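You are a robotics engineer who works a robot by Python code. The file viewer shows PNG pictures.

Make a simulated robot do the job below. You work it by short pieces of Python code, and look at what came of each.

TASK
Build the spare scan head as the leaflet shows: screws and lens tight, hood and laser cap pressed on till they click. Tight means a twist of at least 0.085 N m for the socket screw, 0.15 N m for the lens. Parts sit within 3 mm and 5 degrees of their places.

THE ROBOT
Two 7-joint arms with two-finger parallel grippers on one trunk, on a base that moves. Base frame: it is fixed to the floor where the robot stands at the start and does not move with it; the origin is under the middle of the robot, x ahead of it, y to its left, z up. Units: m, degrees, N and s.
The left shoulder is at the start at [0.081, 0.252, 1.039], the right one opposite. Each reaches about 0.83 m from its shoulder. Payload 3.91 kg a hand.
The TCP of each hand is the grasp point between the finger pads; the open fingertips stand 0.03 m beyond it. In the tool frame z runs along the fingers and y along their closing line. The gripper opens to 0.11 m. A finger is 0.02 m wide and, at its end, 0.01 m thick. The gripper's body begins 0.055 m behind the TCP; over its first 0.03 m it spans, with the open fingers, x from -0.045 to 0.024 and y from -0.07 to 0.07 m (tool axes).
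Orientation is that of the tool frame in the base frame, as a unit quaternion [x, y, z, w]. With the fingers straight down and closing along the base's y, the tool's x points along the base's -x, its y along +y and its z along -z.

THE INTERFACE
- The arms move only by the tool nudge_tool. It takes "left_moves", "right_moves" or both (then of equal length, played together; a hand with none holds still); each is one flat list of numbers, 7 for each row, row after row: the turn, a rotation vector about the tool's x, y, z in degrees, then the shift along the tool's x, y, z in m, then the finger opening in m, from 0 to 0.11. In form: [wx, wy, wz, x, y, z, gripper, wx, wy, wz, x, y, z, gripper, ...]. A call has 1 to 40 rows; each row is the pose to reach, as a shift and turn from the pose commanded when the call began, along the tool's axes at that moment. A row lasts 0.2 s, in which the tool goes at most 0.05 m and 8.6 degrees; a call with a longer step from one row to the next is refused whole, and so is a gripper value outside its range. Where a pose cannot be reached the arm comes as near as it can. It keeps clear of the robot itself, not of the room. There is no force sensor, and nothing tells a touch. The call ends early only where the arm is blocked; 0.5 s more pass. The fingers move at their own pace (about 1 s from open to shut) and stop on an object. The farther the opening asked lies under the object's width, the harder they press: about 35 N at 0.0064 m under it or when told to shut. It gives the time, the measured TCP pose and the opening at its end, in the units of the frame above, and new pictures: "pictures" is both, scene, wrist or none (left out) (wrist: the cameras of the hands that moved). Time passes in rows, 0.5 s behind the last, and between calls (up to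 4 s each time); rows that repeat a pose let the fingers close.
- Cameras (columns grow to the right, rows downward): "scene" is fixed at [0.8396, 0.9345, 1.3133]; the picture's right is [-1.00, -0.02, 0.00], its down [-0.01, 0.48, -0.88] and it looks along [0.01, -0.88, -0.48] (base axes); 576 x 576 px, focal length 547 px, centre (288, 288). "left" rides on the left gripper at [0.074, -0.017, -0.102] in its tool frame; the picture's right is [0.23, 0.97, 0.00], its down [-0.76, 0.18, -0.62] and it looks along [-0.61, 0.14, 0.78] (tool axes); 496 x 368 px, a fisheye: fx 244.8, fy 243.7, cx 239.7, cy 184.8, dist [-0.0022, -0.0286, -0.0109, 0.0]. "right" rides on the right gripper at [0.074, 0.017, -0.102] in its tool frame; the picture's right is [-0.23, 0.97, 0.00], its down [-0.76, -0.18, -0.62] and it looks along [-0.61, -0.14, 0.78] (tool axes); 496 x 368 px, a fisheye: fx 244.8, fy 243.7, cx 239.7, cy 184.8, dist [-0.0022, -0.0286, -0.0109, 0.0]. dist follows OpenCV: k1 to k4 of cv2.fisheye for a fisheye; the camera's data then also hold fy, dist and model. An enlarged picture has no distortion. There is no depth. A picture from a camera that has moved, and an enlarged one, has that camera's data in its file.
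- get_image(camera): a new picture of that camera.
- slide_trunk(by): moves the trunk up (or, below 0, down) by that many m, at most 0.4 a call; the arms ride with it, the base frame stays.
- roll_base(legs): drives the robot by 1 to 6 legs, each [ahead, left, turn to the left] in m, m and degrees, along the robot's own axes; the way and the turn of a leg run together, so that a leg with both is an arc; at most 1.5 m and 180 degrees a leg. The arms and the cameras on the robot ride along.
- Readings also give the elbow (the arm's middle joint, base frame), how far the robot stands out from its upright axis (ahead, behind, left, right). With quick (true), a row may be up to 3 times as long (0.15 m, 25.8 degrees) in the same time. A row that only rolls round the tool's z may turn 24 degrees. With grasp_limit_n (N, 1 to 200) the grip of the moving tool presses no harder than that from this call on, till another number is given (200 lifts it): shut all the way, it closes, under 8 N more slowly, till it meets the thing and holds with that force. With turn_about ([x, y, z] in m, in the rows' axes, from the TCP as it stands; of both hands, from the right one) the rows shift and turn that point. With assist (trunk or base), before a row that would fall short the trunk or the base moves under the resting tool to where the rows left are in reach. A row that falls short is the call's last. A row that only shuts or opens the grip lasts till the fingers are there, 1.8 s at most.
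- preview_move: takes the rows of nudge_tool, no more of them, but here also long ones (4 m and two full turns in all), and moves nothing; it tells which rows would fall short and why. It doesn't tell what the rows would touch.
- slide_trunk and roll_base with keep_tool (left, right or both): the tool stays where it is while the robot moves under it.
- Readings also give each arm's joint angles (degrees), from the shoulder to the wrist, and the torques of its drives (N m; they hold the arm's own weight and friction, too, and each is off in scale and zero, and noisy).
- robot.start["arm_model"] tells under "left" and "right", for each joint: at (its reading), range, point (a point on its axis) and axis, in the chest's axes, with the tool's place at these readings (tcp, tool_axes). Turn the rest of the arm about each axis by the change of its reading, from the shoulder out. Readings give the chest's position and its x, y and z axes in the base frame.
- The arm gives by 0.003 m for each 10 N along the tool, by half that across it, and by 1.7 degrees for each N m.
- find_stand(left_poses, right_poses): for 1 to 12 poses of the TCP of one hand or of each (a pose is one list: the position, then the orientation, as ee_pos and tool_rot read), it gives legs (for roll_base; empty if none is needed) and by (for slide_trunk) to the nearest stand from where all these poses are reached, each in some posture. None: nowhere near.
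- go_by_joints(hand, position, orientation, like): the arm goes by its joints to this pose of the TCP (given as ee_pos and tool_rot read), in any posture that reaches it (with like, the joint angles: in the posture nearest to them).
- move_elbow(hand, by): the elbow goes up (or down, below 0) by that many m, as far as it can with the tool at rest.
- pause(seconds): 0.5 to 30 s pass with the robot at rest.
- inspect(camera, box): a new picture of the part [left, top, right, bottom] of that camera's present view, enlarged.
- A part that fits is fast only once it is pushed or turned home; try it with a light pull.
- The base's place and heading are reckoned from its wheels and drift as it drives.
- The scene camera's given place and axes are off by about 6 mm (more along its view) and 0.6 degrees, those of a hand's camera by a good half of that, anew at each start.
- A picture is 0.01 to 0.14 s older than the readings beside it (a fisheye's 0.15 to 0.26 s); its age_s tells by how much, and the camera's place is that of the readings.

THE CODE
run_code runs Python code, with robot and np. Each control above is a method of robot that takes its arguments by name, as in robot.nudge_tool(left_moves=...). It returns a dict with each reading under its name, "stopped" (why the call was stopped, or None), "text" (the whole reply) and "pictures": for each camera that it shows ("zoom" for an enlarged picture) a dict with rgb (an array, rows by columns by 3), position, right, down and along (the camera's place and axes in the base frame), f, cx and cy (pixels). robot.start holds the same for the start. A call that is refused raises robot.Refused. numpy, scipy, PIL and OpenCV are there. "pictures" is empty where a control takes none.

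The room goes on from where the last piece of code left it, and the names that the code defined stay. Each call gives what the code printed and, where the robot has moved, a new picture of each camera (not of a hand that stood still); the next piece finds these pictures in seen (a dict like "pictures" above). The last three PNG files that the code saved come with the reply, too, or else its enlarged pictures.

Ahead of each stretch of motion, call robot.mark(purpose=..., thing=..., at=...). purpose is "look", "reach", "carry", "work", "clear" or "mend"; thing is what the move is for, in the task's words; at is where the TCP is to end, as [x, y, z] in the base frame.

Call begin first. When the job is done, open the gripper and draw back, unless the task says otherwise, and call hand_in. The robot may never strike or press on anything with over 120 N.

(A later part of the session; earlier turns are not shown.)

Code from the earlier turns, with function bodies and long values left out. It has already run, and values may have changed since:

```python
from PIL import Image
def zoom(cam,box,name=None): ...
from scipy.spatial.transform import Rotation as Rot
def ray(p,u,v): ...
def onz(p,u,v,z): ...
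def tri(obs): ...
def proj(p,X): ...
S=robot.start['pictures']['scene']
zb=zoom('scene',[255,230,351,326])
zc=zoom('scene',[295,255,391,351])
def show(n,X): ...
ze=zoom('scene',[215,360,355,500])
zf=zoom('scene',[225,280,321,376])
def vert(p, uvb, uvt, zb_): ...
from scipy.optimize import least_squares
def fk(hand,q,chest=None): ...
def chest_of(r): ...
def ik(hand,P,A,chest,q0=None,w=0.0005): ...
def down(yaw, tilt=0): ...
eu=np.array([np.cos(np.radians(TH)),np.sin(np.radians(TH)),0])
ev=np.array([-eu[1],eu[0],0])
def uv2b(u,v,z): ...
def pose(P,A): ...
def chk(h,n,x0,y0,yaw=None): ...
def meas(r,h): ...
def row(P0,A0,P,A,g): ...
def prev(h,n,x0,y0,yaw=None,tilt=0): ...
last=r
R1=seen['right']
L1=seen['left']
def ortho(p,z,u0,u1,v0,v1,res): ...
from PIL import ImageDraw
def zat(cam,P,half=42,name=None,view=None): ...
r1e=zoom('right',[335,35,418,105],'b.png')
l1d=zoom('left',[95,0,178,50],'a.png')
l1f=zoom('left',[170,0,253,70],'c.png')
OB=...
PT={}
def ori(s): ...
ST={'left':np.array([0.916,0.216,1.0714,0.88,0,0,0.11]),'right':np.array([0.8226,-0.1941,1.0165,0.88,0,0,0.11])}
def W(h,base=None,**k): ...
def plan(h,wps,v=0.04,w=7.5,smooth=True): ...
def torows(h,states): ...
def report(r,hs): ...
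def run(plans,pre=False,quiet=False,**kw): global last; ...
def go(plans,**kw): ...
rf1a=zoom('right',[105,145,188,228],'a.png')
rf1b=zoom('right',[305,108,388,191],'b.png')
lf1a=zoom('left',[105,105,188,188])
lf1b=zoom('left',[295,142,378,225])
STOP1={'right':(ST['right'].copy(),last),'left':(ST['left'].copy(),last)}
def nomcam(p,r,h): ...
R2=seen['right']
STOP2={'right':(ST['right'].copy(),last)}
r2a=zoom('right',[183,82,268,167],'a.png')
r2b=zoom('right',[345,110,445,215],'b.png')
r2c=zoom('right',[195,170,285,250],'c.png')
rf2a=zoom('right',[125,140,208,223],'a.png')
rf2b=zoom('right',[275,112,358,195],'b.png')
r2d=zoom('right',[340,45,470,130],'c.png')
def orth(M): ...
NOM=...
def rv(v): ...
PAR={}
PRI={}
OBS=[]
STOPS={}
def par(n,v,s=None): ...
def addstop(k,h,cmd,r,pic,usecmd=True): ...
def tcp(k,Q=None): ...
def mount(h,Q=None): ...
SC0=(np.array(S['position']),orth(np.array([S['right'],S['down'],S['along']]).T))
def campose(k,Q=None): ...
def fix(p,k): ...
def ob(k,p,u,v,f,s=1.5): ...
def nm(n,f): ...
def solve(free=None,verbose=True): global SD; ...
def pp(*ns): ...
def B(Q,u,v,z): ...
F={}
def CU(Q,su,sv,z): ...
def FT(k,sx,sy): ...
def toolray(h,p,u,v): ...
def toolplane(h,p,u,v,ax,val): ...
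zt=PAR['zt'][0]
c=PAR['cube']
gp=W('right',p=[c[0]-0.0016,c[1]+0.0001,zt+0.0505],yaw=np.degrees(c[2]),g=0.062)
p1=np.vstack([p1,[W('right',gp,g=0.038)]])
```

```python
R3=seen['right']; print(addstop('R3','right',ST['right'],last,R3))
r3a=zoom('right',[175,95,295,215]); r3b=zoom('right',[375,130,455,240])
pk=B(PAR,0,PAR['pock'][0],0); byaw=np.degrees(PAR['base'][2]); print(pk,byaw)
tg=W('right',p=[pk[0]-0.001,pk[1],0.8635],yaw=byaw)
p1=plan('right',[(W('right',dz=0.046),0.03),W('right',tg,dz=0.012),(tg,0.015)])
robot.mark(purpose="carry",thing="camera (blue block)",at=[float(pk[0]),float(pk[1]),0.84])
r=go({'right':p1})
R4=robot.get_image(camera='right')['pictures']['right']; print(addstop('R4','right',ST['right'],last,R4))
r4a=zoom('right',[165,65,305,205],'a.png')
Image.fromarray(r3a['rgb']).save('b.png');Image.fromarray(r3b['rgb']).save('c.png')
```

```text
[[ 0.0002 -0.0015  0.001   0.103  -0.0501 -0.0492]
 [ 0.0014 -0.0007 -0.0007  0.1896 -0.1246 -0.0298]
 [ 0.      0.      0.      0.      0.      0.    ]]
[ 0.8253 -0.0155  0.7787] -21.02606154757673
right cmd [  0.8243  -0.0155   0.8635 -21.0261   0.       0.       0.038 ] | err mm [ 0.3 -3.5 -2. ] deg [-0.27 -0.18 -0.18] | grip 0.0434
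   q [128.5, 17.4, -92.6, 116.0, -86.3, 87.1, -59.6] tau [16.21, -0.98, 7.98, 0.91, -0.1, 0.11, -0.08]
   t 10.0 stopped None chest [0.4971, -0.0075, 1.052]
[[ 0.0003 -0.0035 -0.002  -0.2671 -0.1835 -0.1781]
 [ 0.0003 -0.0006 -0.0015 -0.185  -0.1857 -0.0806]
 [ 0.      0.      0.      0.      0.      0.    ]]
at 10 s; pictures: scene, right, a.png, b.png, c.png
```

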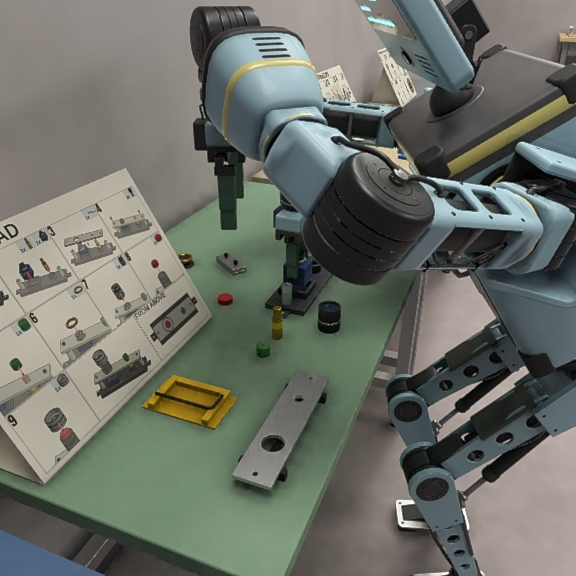

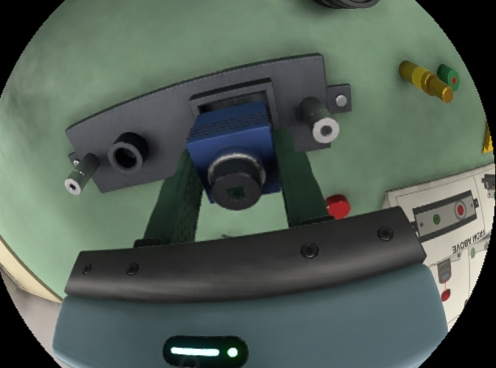

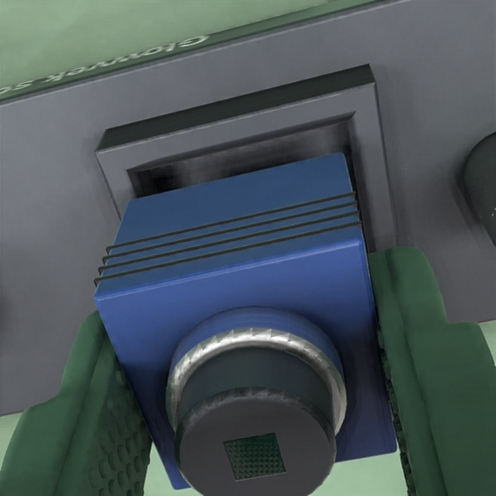

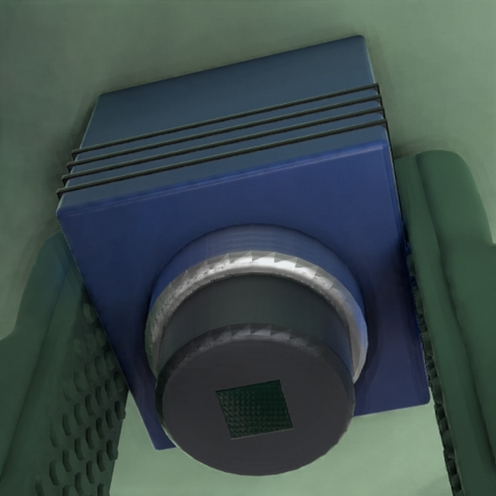

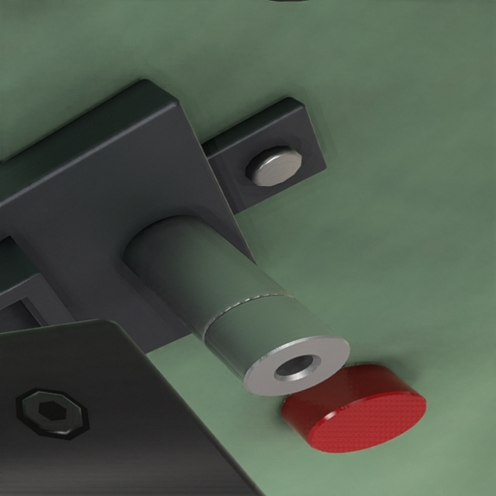

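```python
r4b=zoom('right',[58,115,158,205],'a.png'); r4c=zoom('right',[270,48,370,158],'b.png'); s4=zoom('scene',[255,230,351,326],'c.png')
```

```text
at 10 s; pictures: a.png, b.png, c.png
```

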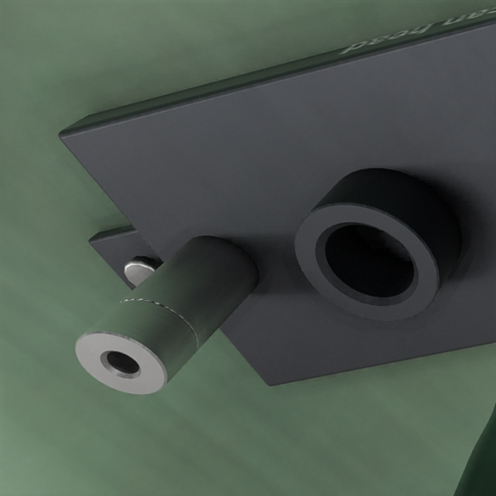

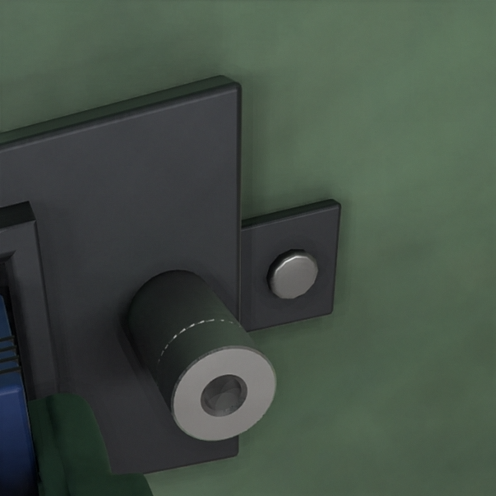

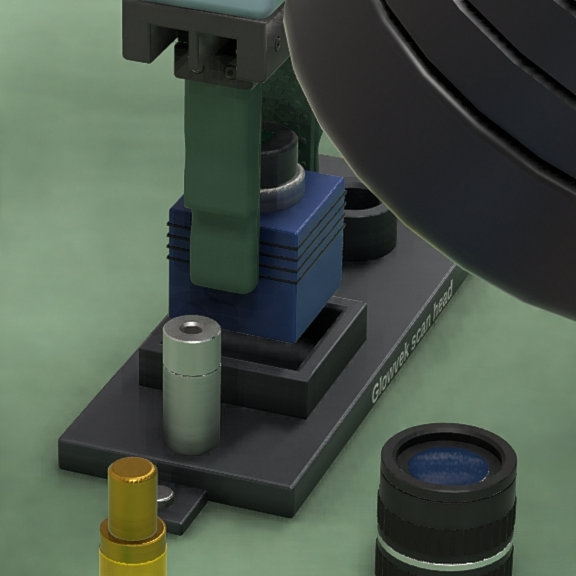

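```python
ob('R4',r4b,121,363.5,F['postR']);ob('R4',r4b,367,262,F['sock']);ob('R4',r4b,58,134,F['bcRN'],2.5);ob('R4',r4b,269,386,F['bcRF'],2.5)
ob('R4',r4c,224,394,F['postL']);ob('R4',r4c,240,85,F['bcLN'],2.5);ob('R4',r4c,239,455,F['bcLF'],2.5)
ob('R4',r4a,96,151,F['pkRN'],2);ob('R4',r4a,375,81,F['pkLN'],2)
ob('R3',r3b,297,366,F['postL'],2);ob('R3',r3b,367,422,'filt',2);ob('R3',r3b,178,99,F['bcLN'],2.5);ob('R3',r3b,146,78,F['bbLN'],2.5)
# cube in hand: tool-frame pose
par('cih',[0,0,0.05,0,0,0],[.003,.001,.003,.3,1,.3])
def CH(k,su,sv,top):
    def f(Q):
        P,A=tcp(k,Q);c=Q['cih']; z={0:0,1:Q['cdim'][2],2:Q['cdim'][3]}[top]
        return P+A@(c[:3]+rv(c[3:])@np.array([-su*Q['cdim'][0],sv*Q['cdim'][1],-z]))
    return nm('ch%d%d%d'%(su,sv,top),f)
for k,p,l in[('R3',r3a,[((56,212),(-1,-1,1)),((387,141),(-1,1,1)),((430,403),(1,1,1)),((157,450),(1,-1,1)),((100,94),(-1,-1,0)),((363,34),(-1,1,0)),((253,410),(0,0,2))]),
             ('R4',r4a,[((93,296),(-1,-1,1)),((363,239),(-1,1,1)),((397,452),(1,1,1)),((174,490),(1,-1,1)),((129,200),(-1,-1,0)),((343,152),(-1,1,0)),((254,457),(0,0,2))]),
             ('R4S',s4,[])]:
    for uv,a in l: ob(k,p,*uv,CH(k,*a),2.5)
for uv,a in[((296,341),(-1,1,0)),((297,223),(-1,1,1)),((343,177),(-1,-1,1)),((343,289),(-1,-1,0)),((170,207),(1,1,1))]: ob('S',s4,*uv,CH('R4',*a),2)
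solve(); pp('mright','zt','base','bdim','post','sockp','pock','cdim','cih','sR3','sR4')
def inB(X):
    b=PAR['base'];c,s=np.cos(b[2]),np.sin(b[2]);d=np.array(X)-[b[0],b[1],PAR['zt'][0]]; return np.array([c*d[0]+s*d[1],-s*d[0]+c*d[1],d[2]])
def dB(du,dv,dz=0):
    b=PAR['base'];c,s=np.cos(b[2]),np.sin(b[2]); return np.array([c*du-s*dv,s*du+c*dv,dz])
print('cube bottom centre',inB(CH('R4',0,0,0)(PAR)))
for a in[(-1,-1),(-1,1),(1,1),(1,-1)]: print(inB(CH('R4',*a,0)(PAR)))
q=fix(r4a,'R4')
for uv in[(127,170),(355,112),(139,173),(348,122)]: print('inner',inB(onz(q,*uv,PAR['zt'][0]+PAR['pock'][2])))
```

```text
rms 0.61 bad: [('S', 'ch-111', [-0.4, 3.4]), ('S', 'ch-1-10', [-1.8, -3.4])]
mright [-0.0004  0.0024  0.0039  0.4001  0.208   0.0819] +- [0.0005 0.0003 0.0008 0.0956 0.1339 0.0968]
zt [0.7782] +- [0.0011]
base [ 0.8087 -0.0573 -0.3666] +- [0.0005 0.0004 0.0018]
bdim [0.0394 0.1145 0.0105] +- [0.0002 0.0003 0.0004]
post [0.1001 0.0511] +- [0.0002 0.0004]
sockp [-0.0501  0.0291] +- [0.0003 0.0005]
pock [0.045  0.0289 0.0251] +- [0.0002 0.0001 0.0004]
cdim [0.0217 0.0217 0.0395 0.0601] +- [0.0001 0.0001 0.0004 0.0004]
cih [ 0.0001 -0.0001  0.0508 -0.0875  0.205   0.0061] +- [0.0005 0.0002 0.001  0.2156 0.3367 0.2017]
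sR3 [ 0.0002 -0.0005 -0.0002  0.113  -0.0478 -0.0288] +- [0.0005 0.0004 0.0005 0.0824 0.0789 0.077 ]
sR4 [ 0.0009 -0.0013 -0.0003 -0.1819 -0.1765 -0.1076] +- [0.0004 0.0003 0.0005 0.0776 0.0817 0.0698]
cube bottom centre [0.001  0.0436 0.0342]
[-0.0207  0.0219  0.0342]
[-0.0206  0.0654  0.0342]
[0.0228 0.0653 0.0342]
[0.0227 0.0218 0.0342]
inner [-0.0237  0.0211  0.0251]
inner [-0.0244  0.069   0.0251]
inner [-0.0226  0.0233  0.0251]
inner [-0.0228  0.0673  0.0251]
at 10 s; pictures: none, as the robot has not moved
```

```python
d=dB(-0.001,0.0014)
a=W('right',dp=d,dz=-0.005,dyaw=0.1); b=W('right',a,dz=-0.0192)
r=go({'right':plan('right',[(a,0.005),(b,0.005)])})
R5=robot.get_image(camera='right')['pictures']['right']; print(addstop('R5','right',ST['right'],last,R5))
r5a=zoom('right',[165,65,305,205],'a.png'); s5=zoom('scene',[255,230,351,326],'b.png')
```

```text
right cmd [  0.8239  -0.0138   0.8393 -20.9261   0.       0.       0.038 ] | err mm [ 1.8 -2.3  2.2] deg [-0.13 -0.09  0.06] | grip 0.0434
   q [126.4, 16.9, -94.4, 115.5, -89.1, 85.7, -59.7] tau [14.41, -3.45, 7.46, 0.74, -0.15, -0.51, -0.2]
   t 11.9 stopped None chest [0.4968, -0.0079, 1.0519]
[[ 0.0018 -0.0023  0.0022 -0.1336 -0.0919  0.06  ]
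 [ 0.0009 -0.0003  0.0024 -0.1014 -0.1846  0.2018]
 [ 0.      0.      0.      0.      0.      0.    ]]
at 12 s; pictures: scene, right, a.png, b.png
```

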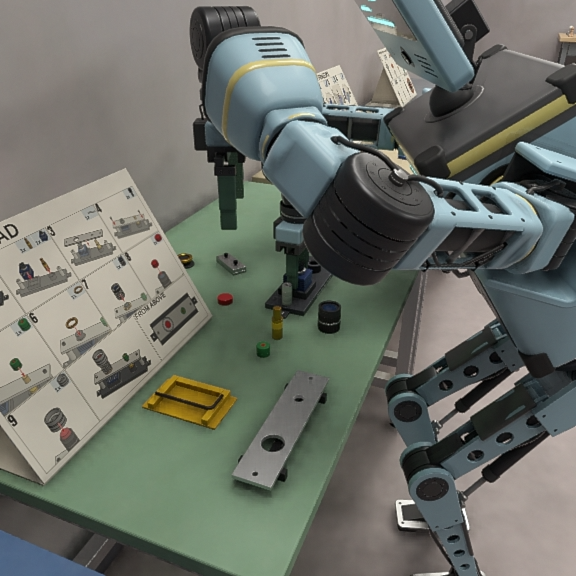

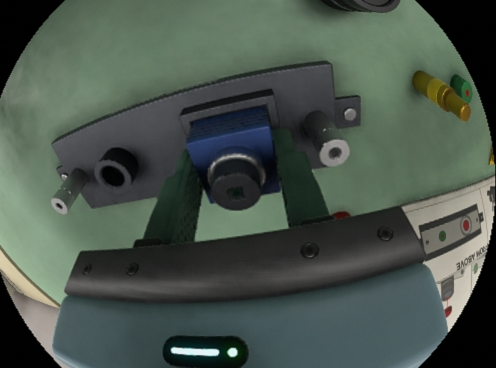

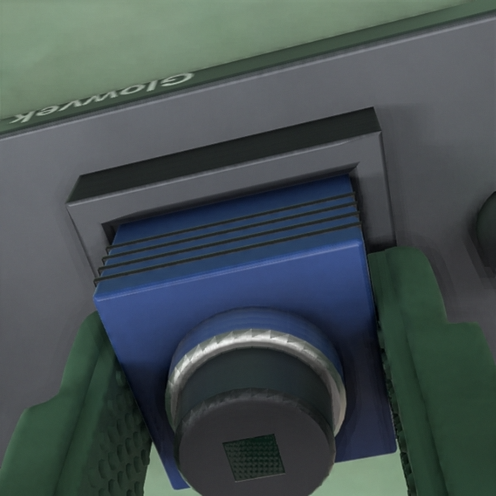

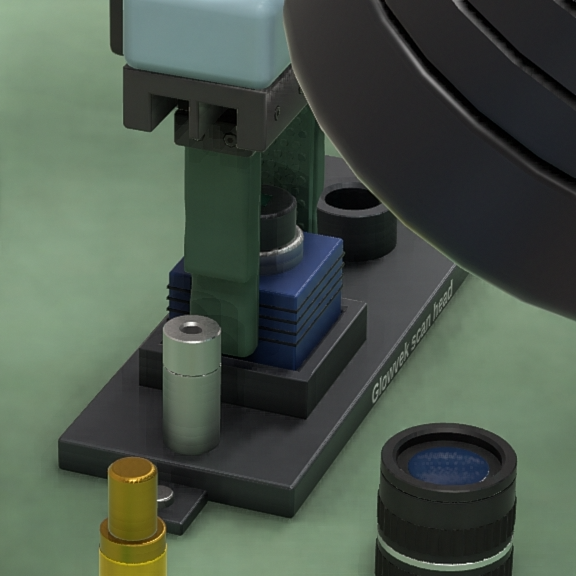

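```python
def heightat(p,k,u,v,xy):
    o,d=ray(fix(p,k),u,v); t=np.dot(np.array(xy[:2])-o[:2],d[:2])/np.dot(d[:2],d[:2]); X=o+d*t; return X[2]-PAR['zt'][0],np.linalg.norm(X[:2]-xy[:2])
print(heightat(s5,'S',296,294,B(PAR,-0.0217,0.045+0.0217,0)),heightat(s5,'S',343,242,B(PAR,-0.0217,0.045-0.0217,0)))
print(heightat(s4,'S',297,223,B(PAR,-0.0207,0.0654,0)),heightat(s4,'S',343,177,B(PAR,-0.0207,0.0219,0)))
Image.fromarray(np.hstack([s4['rgb'][150:400,230:400],s5['rgb'][150:400,230:400]])).resize((1020,750),Image.LANCZOS).save('a.png')
```

```text
(np.float64(0.05178117432337448), np.float64(4.9852279112918944e-05)) (np.float64(0.049916744190703355), np.float64(0.0002076374772595183))
(np.float64(0.07608087109889528), np.float64(0.00014112806648028167)) (np.float64(0.07268788068023802), np.float64(4.727550233171658e-05))
at 12 s; pictures: a.png
```

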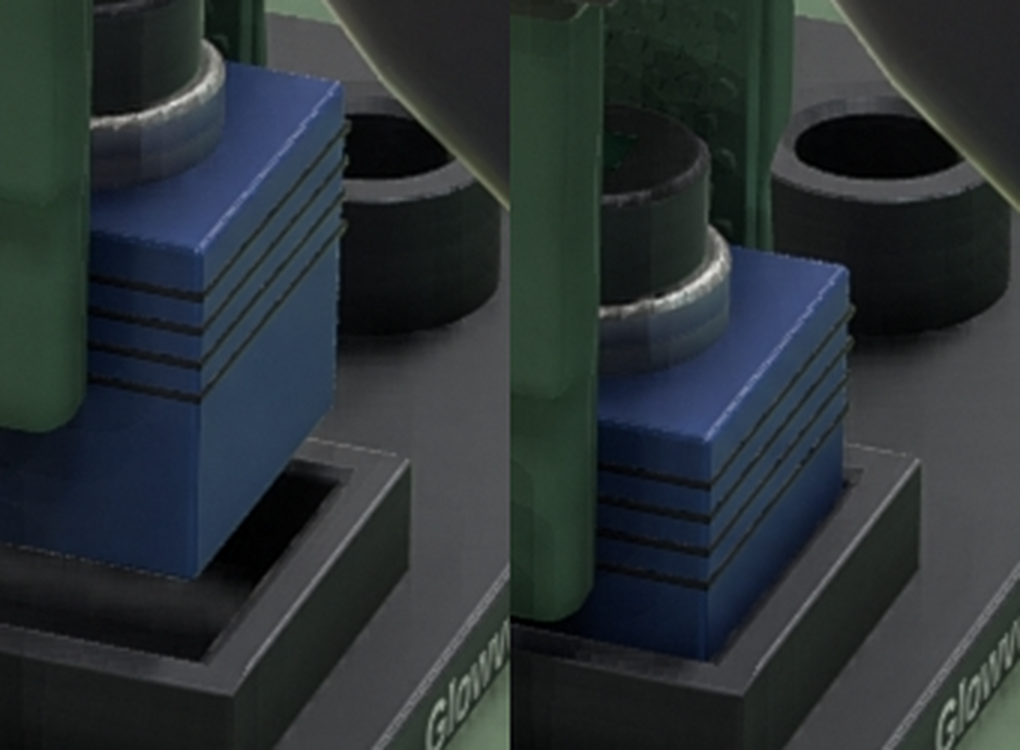

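```python
OBS[:]=[o for o in OBS if not(o[0]=='S' and o[5] in('ch-111','ch-1-10'))]
def hold(h,n,s=None): return np.array([(ST[h] if s is None else s)]*n)
def seq(h,*parts):
    # parts: arrays of states, or lists of waypoints (planned from the end of the previous part)
    sv=ST[h].copy(); out=[]
    for p in parts:
        if isinstance(p,list): p=plan(h,p)
        elif isinstance(p,dict): p=plan(h,**p)
        out.append(p); ST[h]=p[-1].copy()
    ST[h]=sv; return np.vstack(out)
park=W('right',p=B(PAR,0.11,-0.29,0.15),yaw=-21,g=0.04)
o=W('right',g=0.058,dz=0.001)
pr_=seq('right',np.array([o]),[(W('right',o,dz=0.07),0.03),W('right',o,dp=dB(0.02,-0.08,0.09)),park])
L=PAR['laser']
pl_=seq('left',hold('left',5),[W('left',p=[L[0]+0.005,L[1]+0.01,0.93],yaw=0,g=0.05),(W('left',p=[L[0],L[1],0.885],yaw=0,g=0.045),0.03)])
robot.mark(purpose="clear",thing="camera (blue block)",at=list(map(float,park[:3])))
print(len(pr_),len(pl_))
r=go({'right':pr_[:5]})
robot.mark(purpose="reach",thing="laser",at=[float(L[0]),float(L[1]),0.83])
r=go({'right':pr_[5:],'left':pl_[5:]})
```

```text
16 14
right cmd [  0.823   -0.0207   0.9061 -20.9261   0.       0.       0.058 ] | err mm [ 0.9 -3.1 -0.4] deg [-0.02 -0.11  0.06] | grip 0.0587
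   q [131.6, 18.5, -88.0, 116.2, -81.3, 90.8, -60.4] tau [15.29, -1.15, 7.7, 0.14, -0.14, 0.12, -0.11]
   t 13.3 stopped None chest [0.4971, -0.0074, 1.052]
right cmd [  0.8074  -0.3675   0.9282 -21.       0.       0.       0.04  ] | err mm [ 0.5 -1.4  0.8] deg [-0.04 -0.23  0.27] | grip 0.0403
   q [131.7, 82.4, -82.0, 131.2, -78.7, 101.3, -108.4] tau [7.58, -3.65, 7.06, -0.24, -0.12, 0.18, -0.2]
left cmd [0.86   0.1337 0.885  0.     0.     0.     0.045 ] | err mm [-0.6  1.9  0.8] deg [ 0.11 -0.23  0.  ] | grip 0.0451
   q [131.2, 38.7, -91.8, 121.1, -83.5, 89.5, -98.5] tau [16.77, -0.73, 5.55, -1.67, 0.13, 0.11, -0.11]
   t 16.1 stopped None chest [0.4973, -0.0085, 1.0499]
at 16 s; pictures: scene, right, left
```

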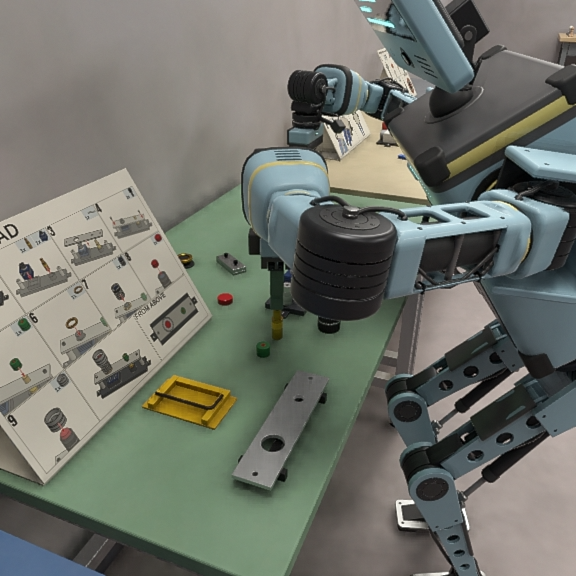

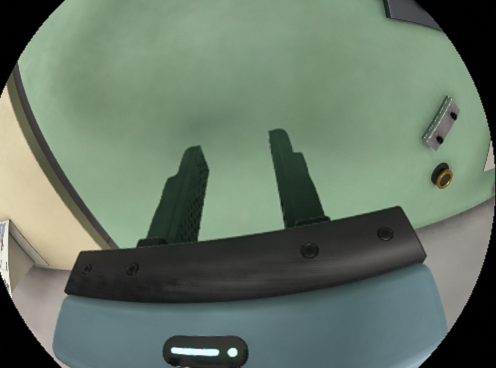

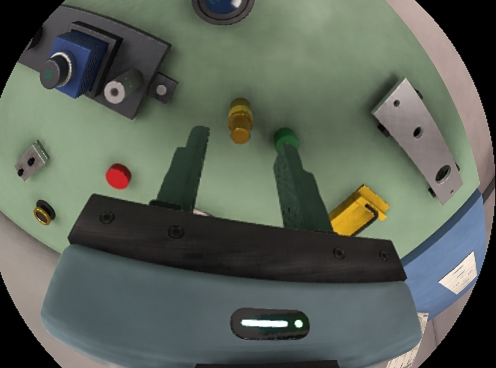

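```python
L2=seen['left']; R6=seen['right']; print(addstop('L2','left',ST['left'],last,L2)); addstop('R6','right',ST['right'],last,R6)
l2a=zoom('left',[185,85,305,175],'a.png'); l2b=zoom('left',[90,35,180,125],'b.png'); l2c=zoom('left',[372,80,462,200],'c.png')
```

```text
[[-0.0006  0.0019  0.0008  0.1146 -0.2292  0.    ]
 [-0.001   0.0002 -0.0001  0.0588 -0.2212  0.0075]
 [ 0.      0.      0.      0.      0.      0.    ]]
at 16 s; pictures: a.png, b.png, c.png
```

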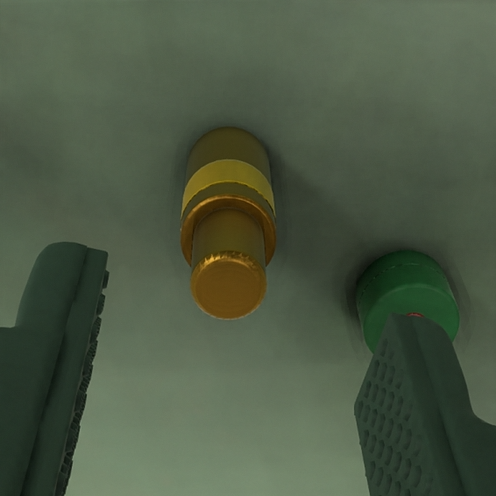

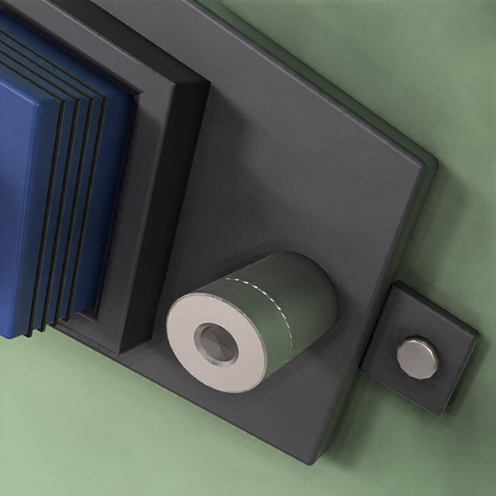

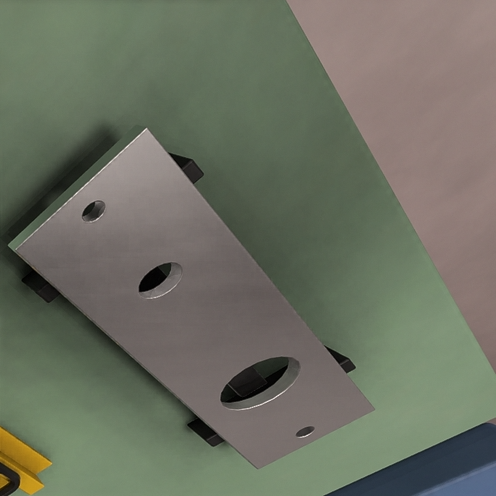

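```python
l2d=zoom('left',[22,140,135,228],'a.png'); r6a=zoom('right',[415,100,465,190],'b.png'); r6b=zoom('right',[440,120,496,230],'c.png')
```

```text
at 16 s; pictures: a.png, b.png, c.png
```

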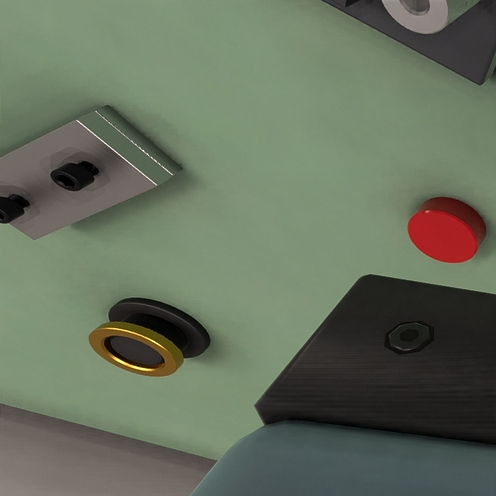

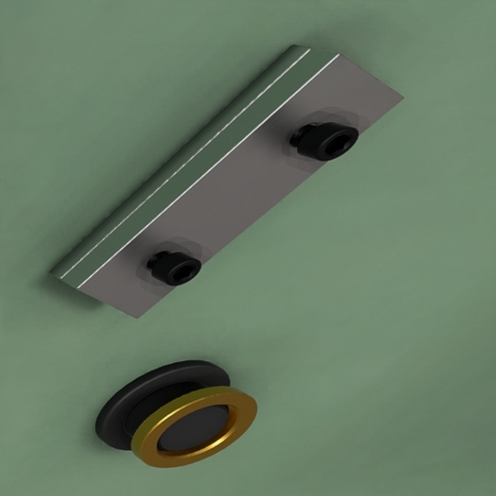

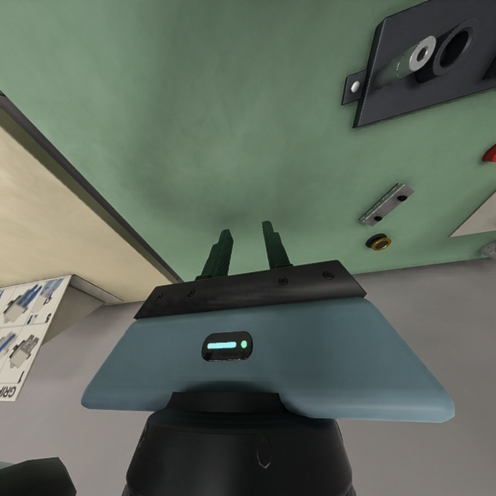

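```python
X=onz(fix(r6b,'R6'),489,250,0.79); print(X,inB(X),X@eu,X@ev,proj(R6,X))
for box in([470,165,496,205],[480,175,496,195],[474,172,494,192]):
    try:
        p=zoom('right',box); print(box,p['f'],p['cx'],p['cy'])
        Image.fromarray(p['rgb']).save('z%d.png'%box[0])
    except Exception as e: print(e)
```

```text
[1.2572 0.0889 0.79  ] [0.3663 0.2972 0.0118] 1.1436782303973256 0.5295193176735906 [[494.0468 184.6143]]
[470, 165, 496, 205] 115.6 247.8 247.8
[480, 175, 496, 195] 115.6 247.8 247.8
[474, 172, 494, 192] 1009.0 -1566.8 270.6
at 16 s; pictures: z470.png, z480.png, z474.png
```

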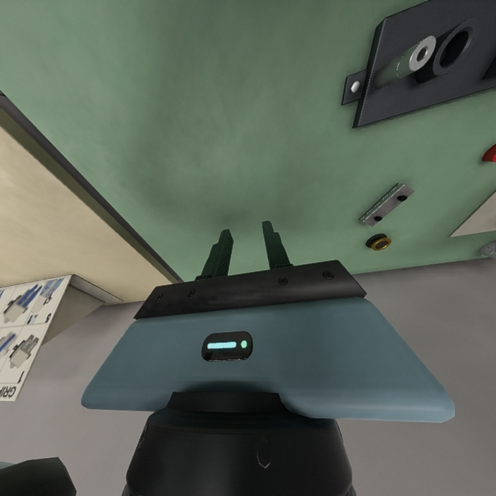

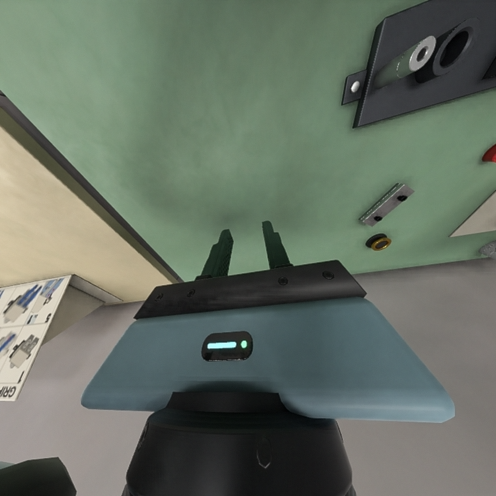

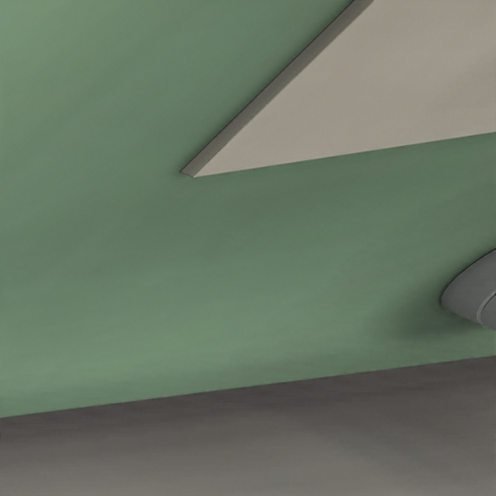

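```python
ob('L2',l2a,228.5,288,'laser');ob('L2',l2a,108,252,FT('L2',1,-1),2);ob('L2',l2a,392,313,FT('L2',1,1),2);ob('L2',l2a,354,408,FT('L2',-1,1),2)
ob('L2',l2b,217,343,F['postL']);ob('L2',l2b,425,165,F['bcLN'],2.5);ob('L2',l2b,311,465,F['bcLF'],2.5);ob('L2',l2b,174,81,F['pkLN'],2);ob('L2',l2b,118,355,F['pkLF'],2)
ob('L2',l2d,442,236,'filt');ob('L2',l2d,133,353,'ring');ob('L2',l2d,66,181,'scr1',2)
ob('R6',r6a,199,432,'ring');ob('R6',r6a,340,144,'scr1',2.5);ob('R6',r6a,184,272,'scr2',2.5);ob('R6',r6b,423,53,F['postR'],1);ob('R6',r6b,353,127,F['bcRF'],1)
# plate on its stand
par('plate',[0.84,0.375,np.radians(-21)],[.03,.03,.1]);par('pdim',[0.026,0.113,0.02],0.005)
def PL(Q,u,v,dz=0):
    b=Q['plate'];c,s=np.cos(b[2]),np.sin(b[2]); return np.array([b[0]+c*u-s*v,b[1]+s*u+c*v,Q['zt'][0]+Q['pdim'][2]+dz])
for n,su,sv in[('LF',1,1),('LN',-1,1),('RN',-1,-1),('RF',1,-1)]: F['pl'+n]=nm('pl'+n,lambda Q,su=su,sv=sv:PL(Q,su*Q['pdim'][0],sv*Q['pdim'][1]))
F['phR']=nm('phR',lambda Q:PL(Q,0,-Q['post'][0]));F['phL']=nm('phL',lambda Q:PL(Q,0,Q['post'][0]));F['phS']=nm('phS',lambda Q:PL(Q,0,Q['sockp'][0]));F['phC']=nm('phC',lambda Q:PL(Q,0,Q['pock'][0]))
for n,uv in dict(phR=(394,74),phS=(345.5,157),phC=(238,342),phL=(164.5,467.5),plRF=(340,41),plRN=(470,73),plLN=(231,525),plLF=(69,474)).items(): ob('S',ze,*uv,F[n],1.5)
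for n,uv in dict(phR=(93,211),phS=(160,280),phC=(260,383),phL=(306,432),plRF=(15,250),plRN=(147,128),plLN=(375,408),plLF=(257,469)).items(): ob('L2',l2c,*uv,F[n],1.5)
solve(); pp('mleft','mright','zt','base','laser','plate','pdim','sL2','scr1','scr2','ring','filt','cap','lens')
def circ(C,r,n=72,A=np.eye(3)):
    t=np.linspace(0,2*np.pi,n+1); return np.array(C)+(np.stack([np.cos(t),np.sin(t),0*t],1)*r)@A.T
def overlay(p,k,curves,name,sc=2,gam=1.0):
    q=fix(p,k) if k else p; a=p['rgb']
    if gam!=1: a=(255*(a/255.)**gam).astype(np.uint8)
    im=Image.fromarray(a).resize((a.shape[1]*sc,a.shape[0]*sc),Image.BICUBIC); d=ImageDraw.Draw(im)
    for i,c in enumerate(curves):
        uv=(proj(q,c)+0.5)*sc-0.5
        for x,y in uv: d.ellipse([x-1,y-1,x+1,y+1],fill=['red','cyan','yellow','magenta','white'][i%5])
    im.save(name)
L=PAR['laser'];zt=PAR['zt'][0]
overlay(l2a,'L2',[circ(L,0.007),circ([L[0],L[1],zt],0.01),circ([L[0],L[1],zt+0.04],0.01)],'a.png')
```

```text
rms 0.57 bad: [('R6', 'bcRF', [4.3, -0.5])]
mleft [ 0.0021 -0.0025 -0.0039  0.0553 -0.0613  0.1321] +- [0.0005 0.0003 0.0007 0.0962 0.1332 0.0935]
mright [-0.      0.0026  0.0037  0.4344  0.14    0.084 ] +- [0.0004 0.0003 0.0007 0.0876 0.1252 0.0806]
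zt [0.7788] +- [0.0009]
base [ 0.8088 -0.0574 -0.3663] +- [0.0005 0.0004 0.0015]
laser [0.8601 0.1336 0.8375] +- [0.0005 0.0004 0.0009]
plate [ 0.8402  0.365  -0.3617] +- [0.0007 0.0008 0.0021]
pdim [0.0257 0.1118 0.0193] +- [0.0002 0.0004 0.0006]
sL2 [-0.0008  0.0012 -0.0002  0.1262 -0.1835 -0.0125] +- [0.0004 0.0004 0.0005 0.0769 0.0778 0.0674]
scr1 [ 0.9575 -0.1205  0.8009] +- [0.0007 0.0005 0.001 ]
scr2 [ 0.9821 -0.1571  0.8005] +- [0.0007 0.0006 0.001 ]
ring [ 1.0728 -0.1468  0.7959] +- [0.0009 0.0006 0.0011]
filt [0.9642 0.0139 0.789 ] +- [0.0007 0.0005 0.001 ]
cap [0.8813 0.1835 0.7963] +- [0.0006 0.0005 0.001 ]
lens [0.7685 0.1022 0.8239] +- [0.0006 0.0006 0.001 ]
at 16 s; pictures: a.png
```

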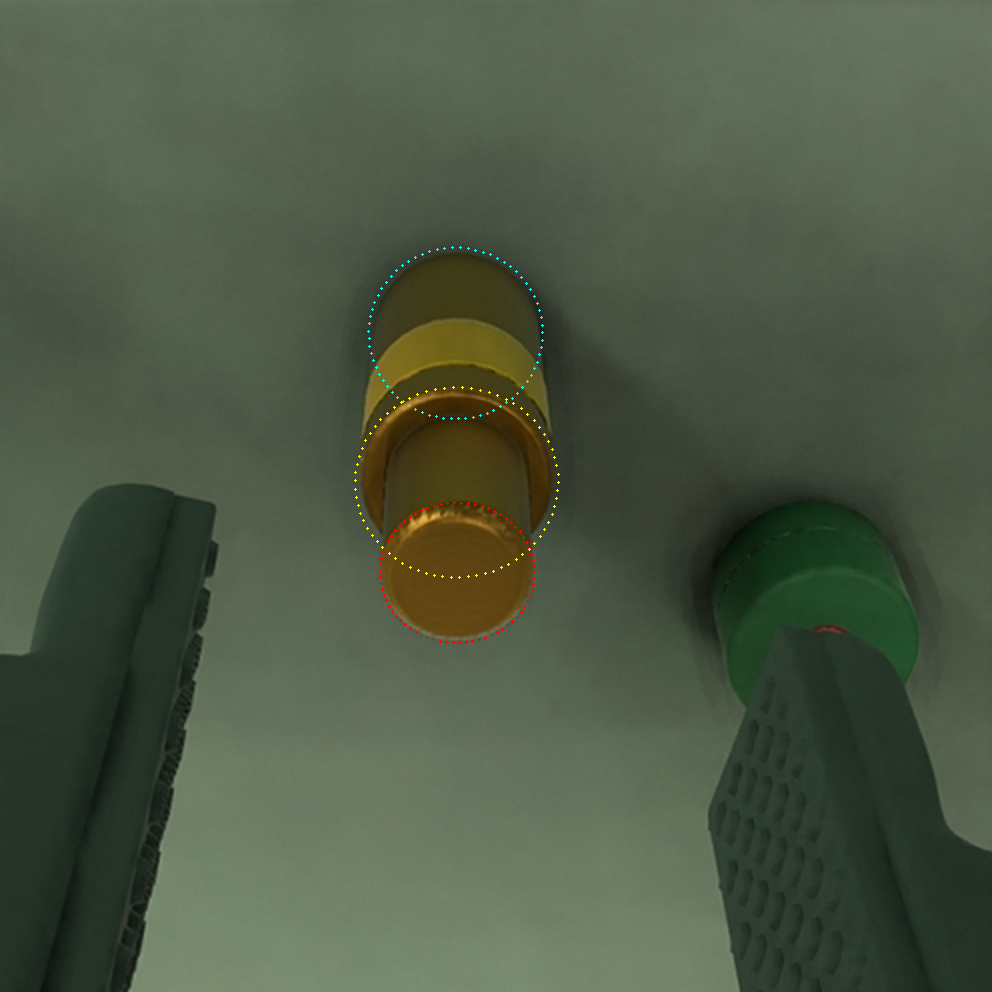

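```python
OBS[:]=[o for o in OBS if not(o[0]=='R6' and o[5]=='bcRF')]
gp=W('left',p=[L[0]+0.0008,L[1]-0.001,zt+0.0535],g=0.032)
robot.mark(purpose="reach",thing="laser",at=list(map(float,gp[:3])))
r=go({'left':seq('left',[(gp,0.02)],np.array([W('left',gp,g=0.013)]))})
L3=robot.get_image(camera='left')['pictures']['left']; print(addstop('L3','left',ST['left'],last,L3))
l3a=zoom('left',[197,115,287,205],'a.png'); l3b=zoom('left',[50,40,165,140],'b.png')
```

```text
left cmd [0.8609 0.1326 0.8323 0.     0.     0.     0.013 ] | err mm [-0.2 -0.8  1.2] deg [ 0.23 -0.11  0.  ] | grip 0.0179
   q [125.5, 38.0, -95.2, 120.7, -90.8, 85.9, -98.2] tau [16.05, -0.17, 5.69, -0.74, 0.11, 0.05, -0.12]
   t 18.1 stopped None chest [0.4972, -0.0085, 1.0499]
[[-0.0002 -0.0008  0.0012  0.2292 -0.1146  0.    ]
 [ 0.0006 -0.0003  0.0007  0.1369 -0.1292  0.0516]
 [ 0.      0.      0.      0.      0.      0.    ]]
at 18 s; pictures: scene, left, a.png, b.png
```

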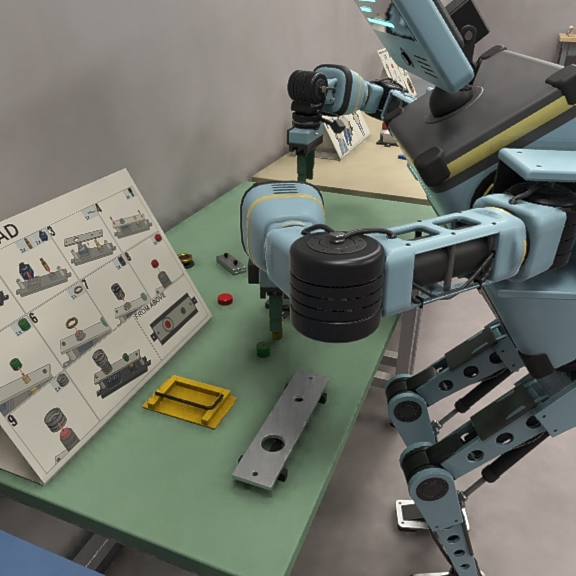

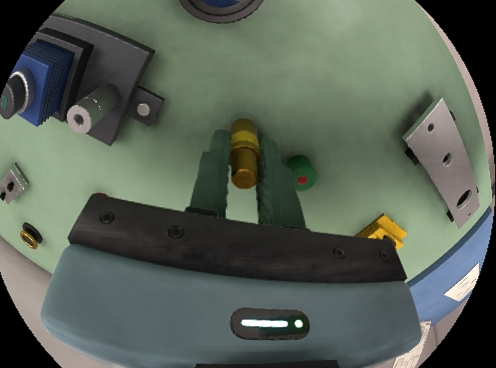

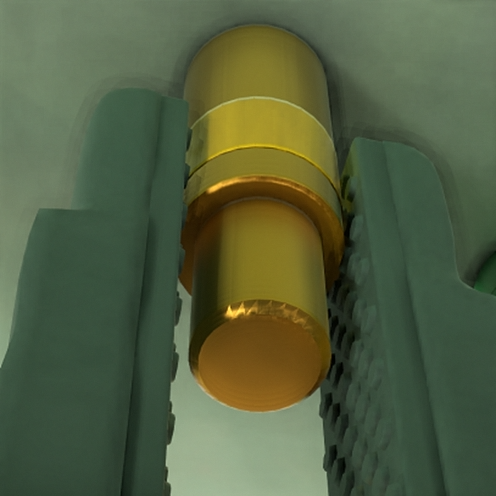

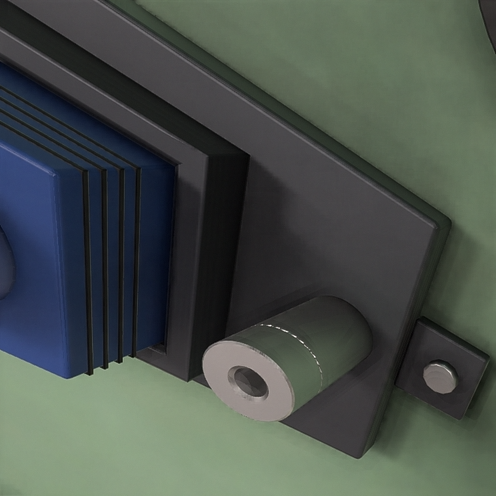

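```python
ob('L3',l3b,248,381,F['postL']);ob('L3',l3b,437,224,F['bcLN'],2.5);ob('L3',l3b,360,459,F['bcLF'],2.5);ob('L3',l3b,207,153,F['pkLN'],2);ob('L3',l3b,188,381,F['pkLF'],2)
sk=B(PAR,0,PAR['sockp'][0],0)
tg=W('left',p=[sk[0],sk[1]-0.0005,0.8672])
p1=plan('left',[(W('left',dz=0.06),0.03),W('left',dp=[-0.012,-0.04,0.088]),W('left',tg,dy=0.02,dx=0.006,z=0.918),(W('left',tg,dz=0.025),0.025),(tg,0.015)])
robot.mark(purpose="carry",thing="laser",at=[float(sk[0]),float(sk[1]),0.843])
r=go({'left':p1})
L4=robot.get_image(camera='left')['pictures']['left']; print(addstop('L4','left',ST['left'],last,L4))
l4a=zoom('left',[197,88,297,198],'a.png'); l4b=zoom('left',[100,50,215,150],'b.png'); r7=zoom('right',[470,165,496,205],'c.png')
```

```text
left cmd [ 0.7909 -0.1047  0.8672  0.      0.      0.      0.013 ] | err mm [ 1.8 -2.2 15. ] deg [ 0.11 -0.46  0.  ] | grip 0.0128
   q [131.6, -3.9, -92.0, 101.4, -82.8, 86.0, -75.9] tau [7.28, -0.2, -1.45, 0.17, 0.22, 0.2, -0.05]
   t 21.3 stopped None chest [0.497, -0.0075, 1.0548]
[[ 0.0018 -0.0022  0.015   0.1146 -0.4584  0.    ]
 [ 0.0006 -0.0036  0.0141  0.0355 -0.3485 -0.0176]
 [ 0.      0.      0.      0.      0.      0.    ]]
at 21 s; pictures: scene, left, a.png, b.png, c.png
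```

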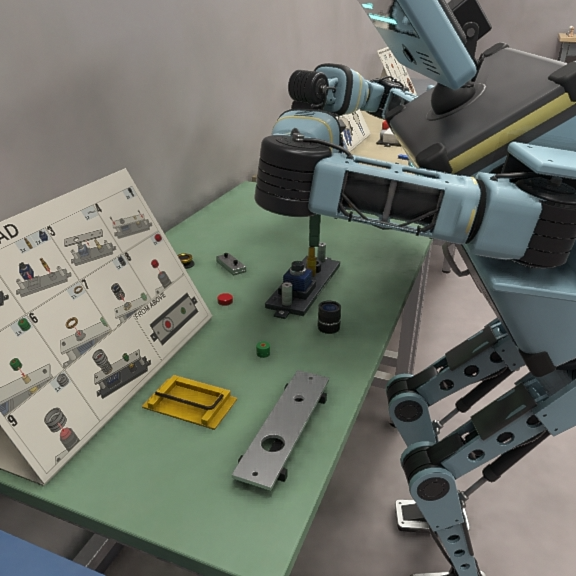

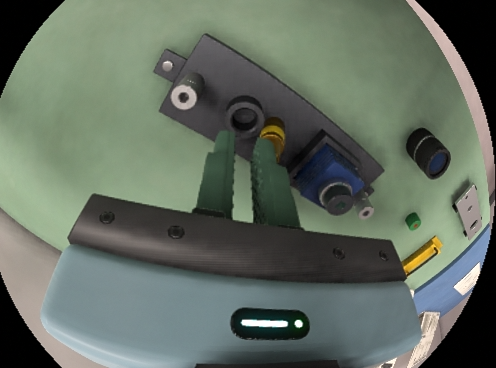

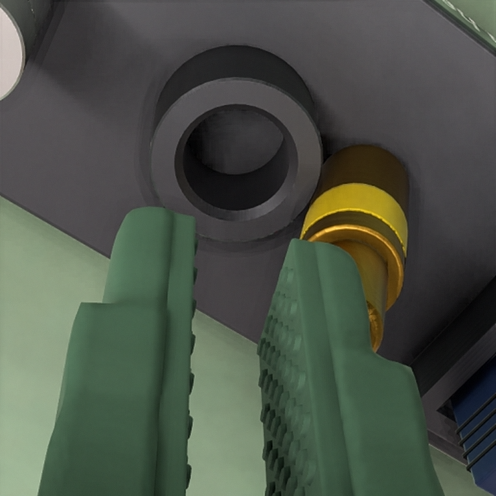

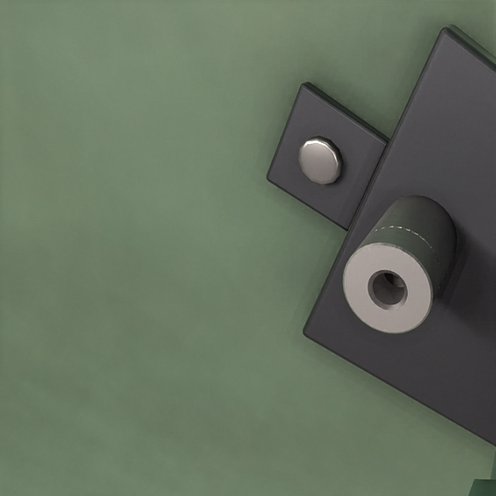

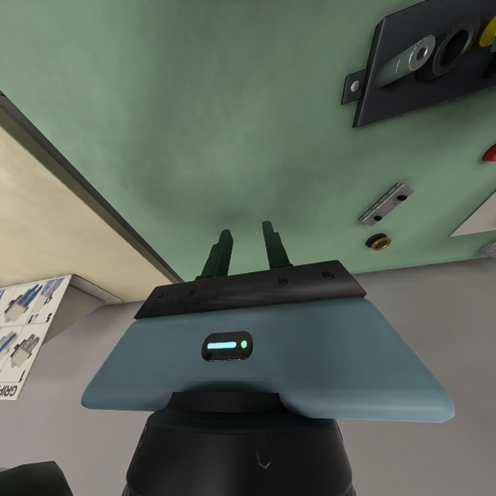

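```python
s6=zoom('scene',[262,215,358,311],'a.png'); l4c=zoom('left',[280,120,390,230],'b.png')
print(np.round(p1,4))
print(np.array(torows('left',p1)).reshape(-1,7)[:,6])
print(last['text'])
```

```text
[[ 0.8609  0.1326  0.8398  0.      0.      0.      0.013 ]
 [ 0.8609  0.1326  0.8623  0.      0.      0.      0.013 ]
 [ 0.8594  0.1276  0.8883  0.      0.      0.      0.013 ]
 [ 0.8549  0.1126  0.9063  0.      0.      0.      0.013 ]
 [ 0.8478  0.0887  0.9167  0.      0.      0.      0.013 ]
 [ 0.8385  0.0571  0.9199  0.      0.      0.      0.013 ]
 [ 0.8281  0.0217  0.9194  0.      0.      0.      0.013 ]
 [ 0.8177 -0.0138  0.9189  0.      0.      0.      0.013 ]
 [ 0.8073 -0.0492  0.9185  0.      0.      0.      0.013 ]
 [ 0.7988 -0.0783  0.9149  0.      0.      0.      0.013 ]
 [ 0.7939 -0.0947  0.9051  0.      0.      0.      0.013 ]
 [ 0.7916 -0.1022  0.8923  0.      0.      0.      0.013 ]
 [ 0.7909 -0.1047  0.8797  0.      0.      0.      0.013 ]
 [ 0.7909 -0.1047  0.8703  0.      0.      0.      0.013 ]
 [ 0.7909 -0.1047  0.8672  0.      0.      0.      0.013 ]]
[0.013 0.013 0.013 0.013 0.013 0.013 0.013 0.013 0.013 0.013 0.013 0.013 0.013 0.013 0.013]
clock: 21.3
left_ee_pos: [0.7927, -0.1069, 0.8822]
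left_tool_rot: [0.0, 1.0, 0.001, 0.004]
left_grip_width: 0.0128
left_joint angles: [131.6, -3.9, -92.0, 101.4, -82.8, 86.0, -75.9]
left_joint torques: [7.28, -0.2, -1.45, 0.17, 0.22, 0.2, -0.05]
left_elbow: [0.8382, 0.1971, 1.0858]
right_ee_pos: [0.8077, -0.3697, 0.9293]
right_tool_rot: [0.18, 0.984, 0.0, 0.003]
right_grip_width: 0.0403
right_joint angles: [131.1, 82.5, -82.5, 131.4, -79.3, 100.6, -108.4]
right_joint torques: [7.92, -2.76, 6.19, -0.06, -0.19, 0.15, -0.19]
right_elbow: [0.5963, -0.5856, 1.0579]
left joints allow a turn about the tool's z of: [90.0, -260.0]
trunk travel left (down, up): [-0.3, 0.214]
robot x, y, heading: [0.4341, -0.0073, 0.9]
stands out: [0.47, 0.316, 0.311, 0.647]
chest position: [0.497, -0.0075, 1.0548]
chest axes: [[0.8359, 0.0129, -0.5487], [-0.0154, 0.9999, 0.0], [0.5486, 0.0084, 0.836]]
at 21 s; pictures: a.png, b.png
```

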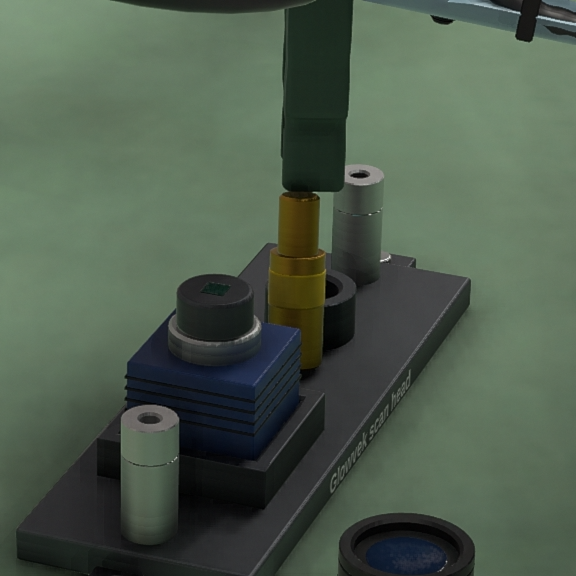

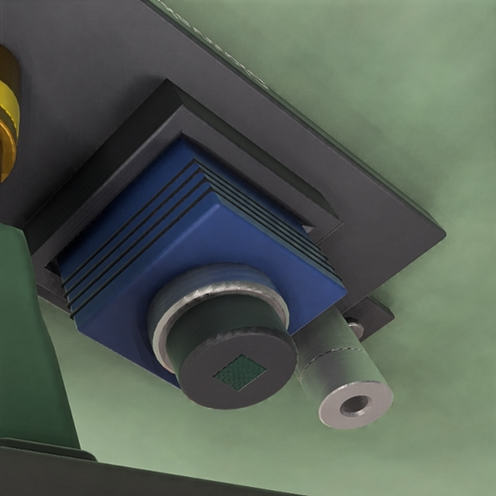

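```python
STOPS.pop('L4');PAR.pop('sL4');PRI.pop('sL4')
addstop('L4','left',ST['left'],last,L4,usecmd=False)
ob('L4',l4b,388,289,F['postR']);ob('L4',l4b,304,333,F['bcRF'],2.5);ob('L4',l4b,443,29,F['bcRN'],2.5);ob('L4',l4a,236,160,F['sock']);ob('L4',l4c,354,405,F['postL']);ob('L4',l4c,447,236,F['bcLN'],2.5)
par('las2',[0.80,-0.08,zt+0.069],[1,1,0.001])
ob('S',s6,299,197,'las2',2)
ob('L4',l4a,353,270,nm('sh',lambda Q:Q['las2']-[0,0,0.0192]),4)
solve(); pp('las2','mleft','base'); print(inB(PAR['las2']))
```

```text
rms 0.54 bad: []
las2 [ 0.7965 -0.0835  0.8495] +- [0.0007 0.0009 0.001 ]
mleft [ 0.0016 -0.0023 -0.003   0.1073 -0.0323  0.0866] +- [0.0005 0.0003 0.0007 0.0889 0.1232 0.0865]
base [ 0.8093 -0.0578 -0.3659] +- [0.0004 0.0003 0.0014]
[-0.0027 -0.0286  0.0717]
at 21 s; pictures: none, as the robot has not moved
```

```python
OBS[:]=OBS[:-2]; PAR.pop('las2');PRI.pop('las2'); solve()
zt=PAR['zt'][0]; zb_=PAR['bdim'][2]
def lasc(u,v): return [circ(B(PAR,u,v,zb_),0.0095),circ(B(PAR,u,v,zb_+0.0395),0.0095),circ(B(PAR,u,v,zb_+0.0587),0.007)]
sc_=[circ(F['sock'](PAR),0.016),circ(F['sock'](PAR),0.0115)]
overlay(l4a,'L4',lasc(-0.002,-0.0245)+sc_,'a.png'); overlay(s6,'S',lasc(-0.002,-0.0245)+sc_,'b.png')
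```

```text
rms 0.52 bad: []
at 21 s; pictures: a.png, b.png
```

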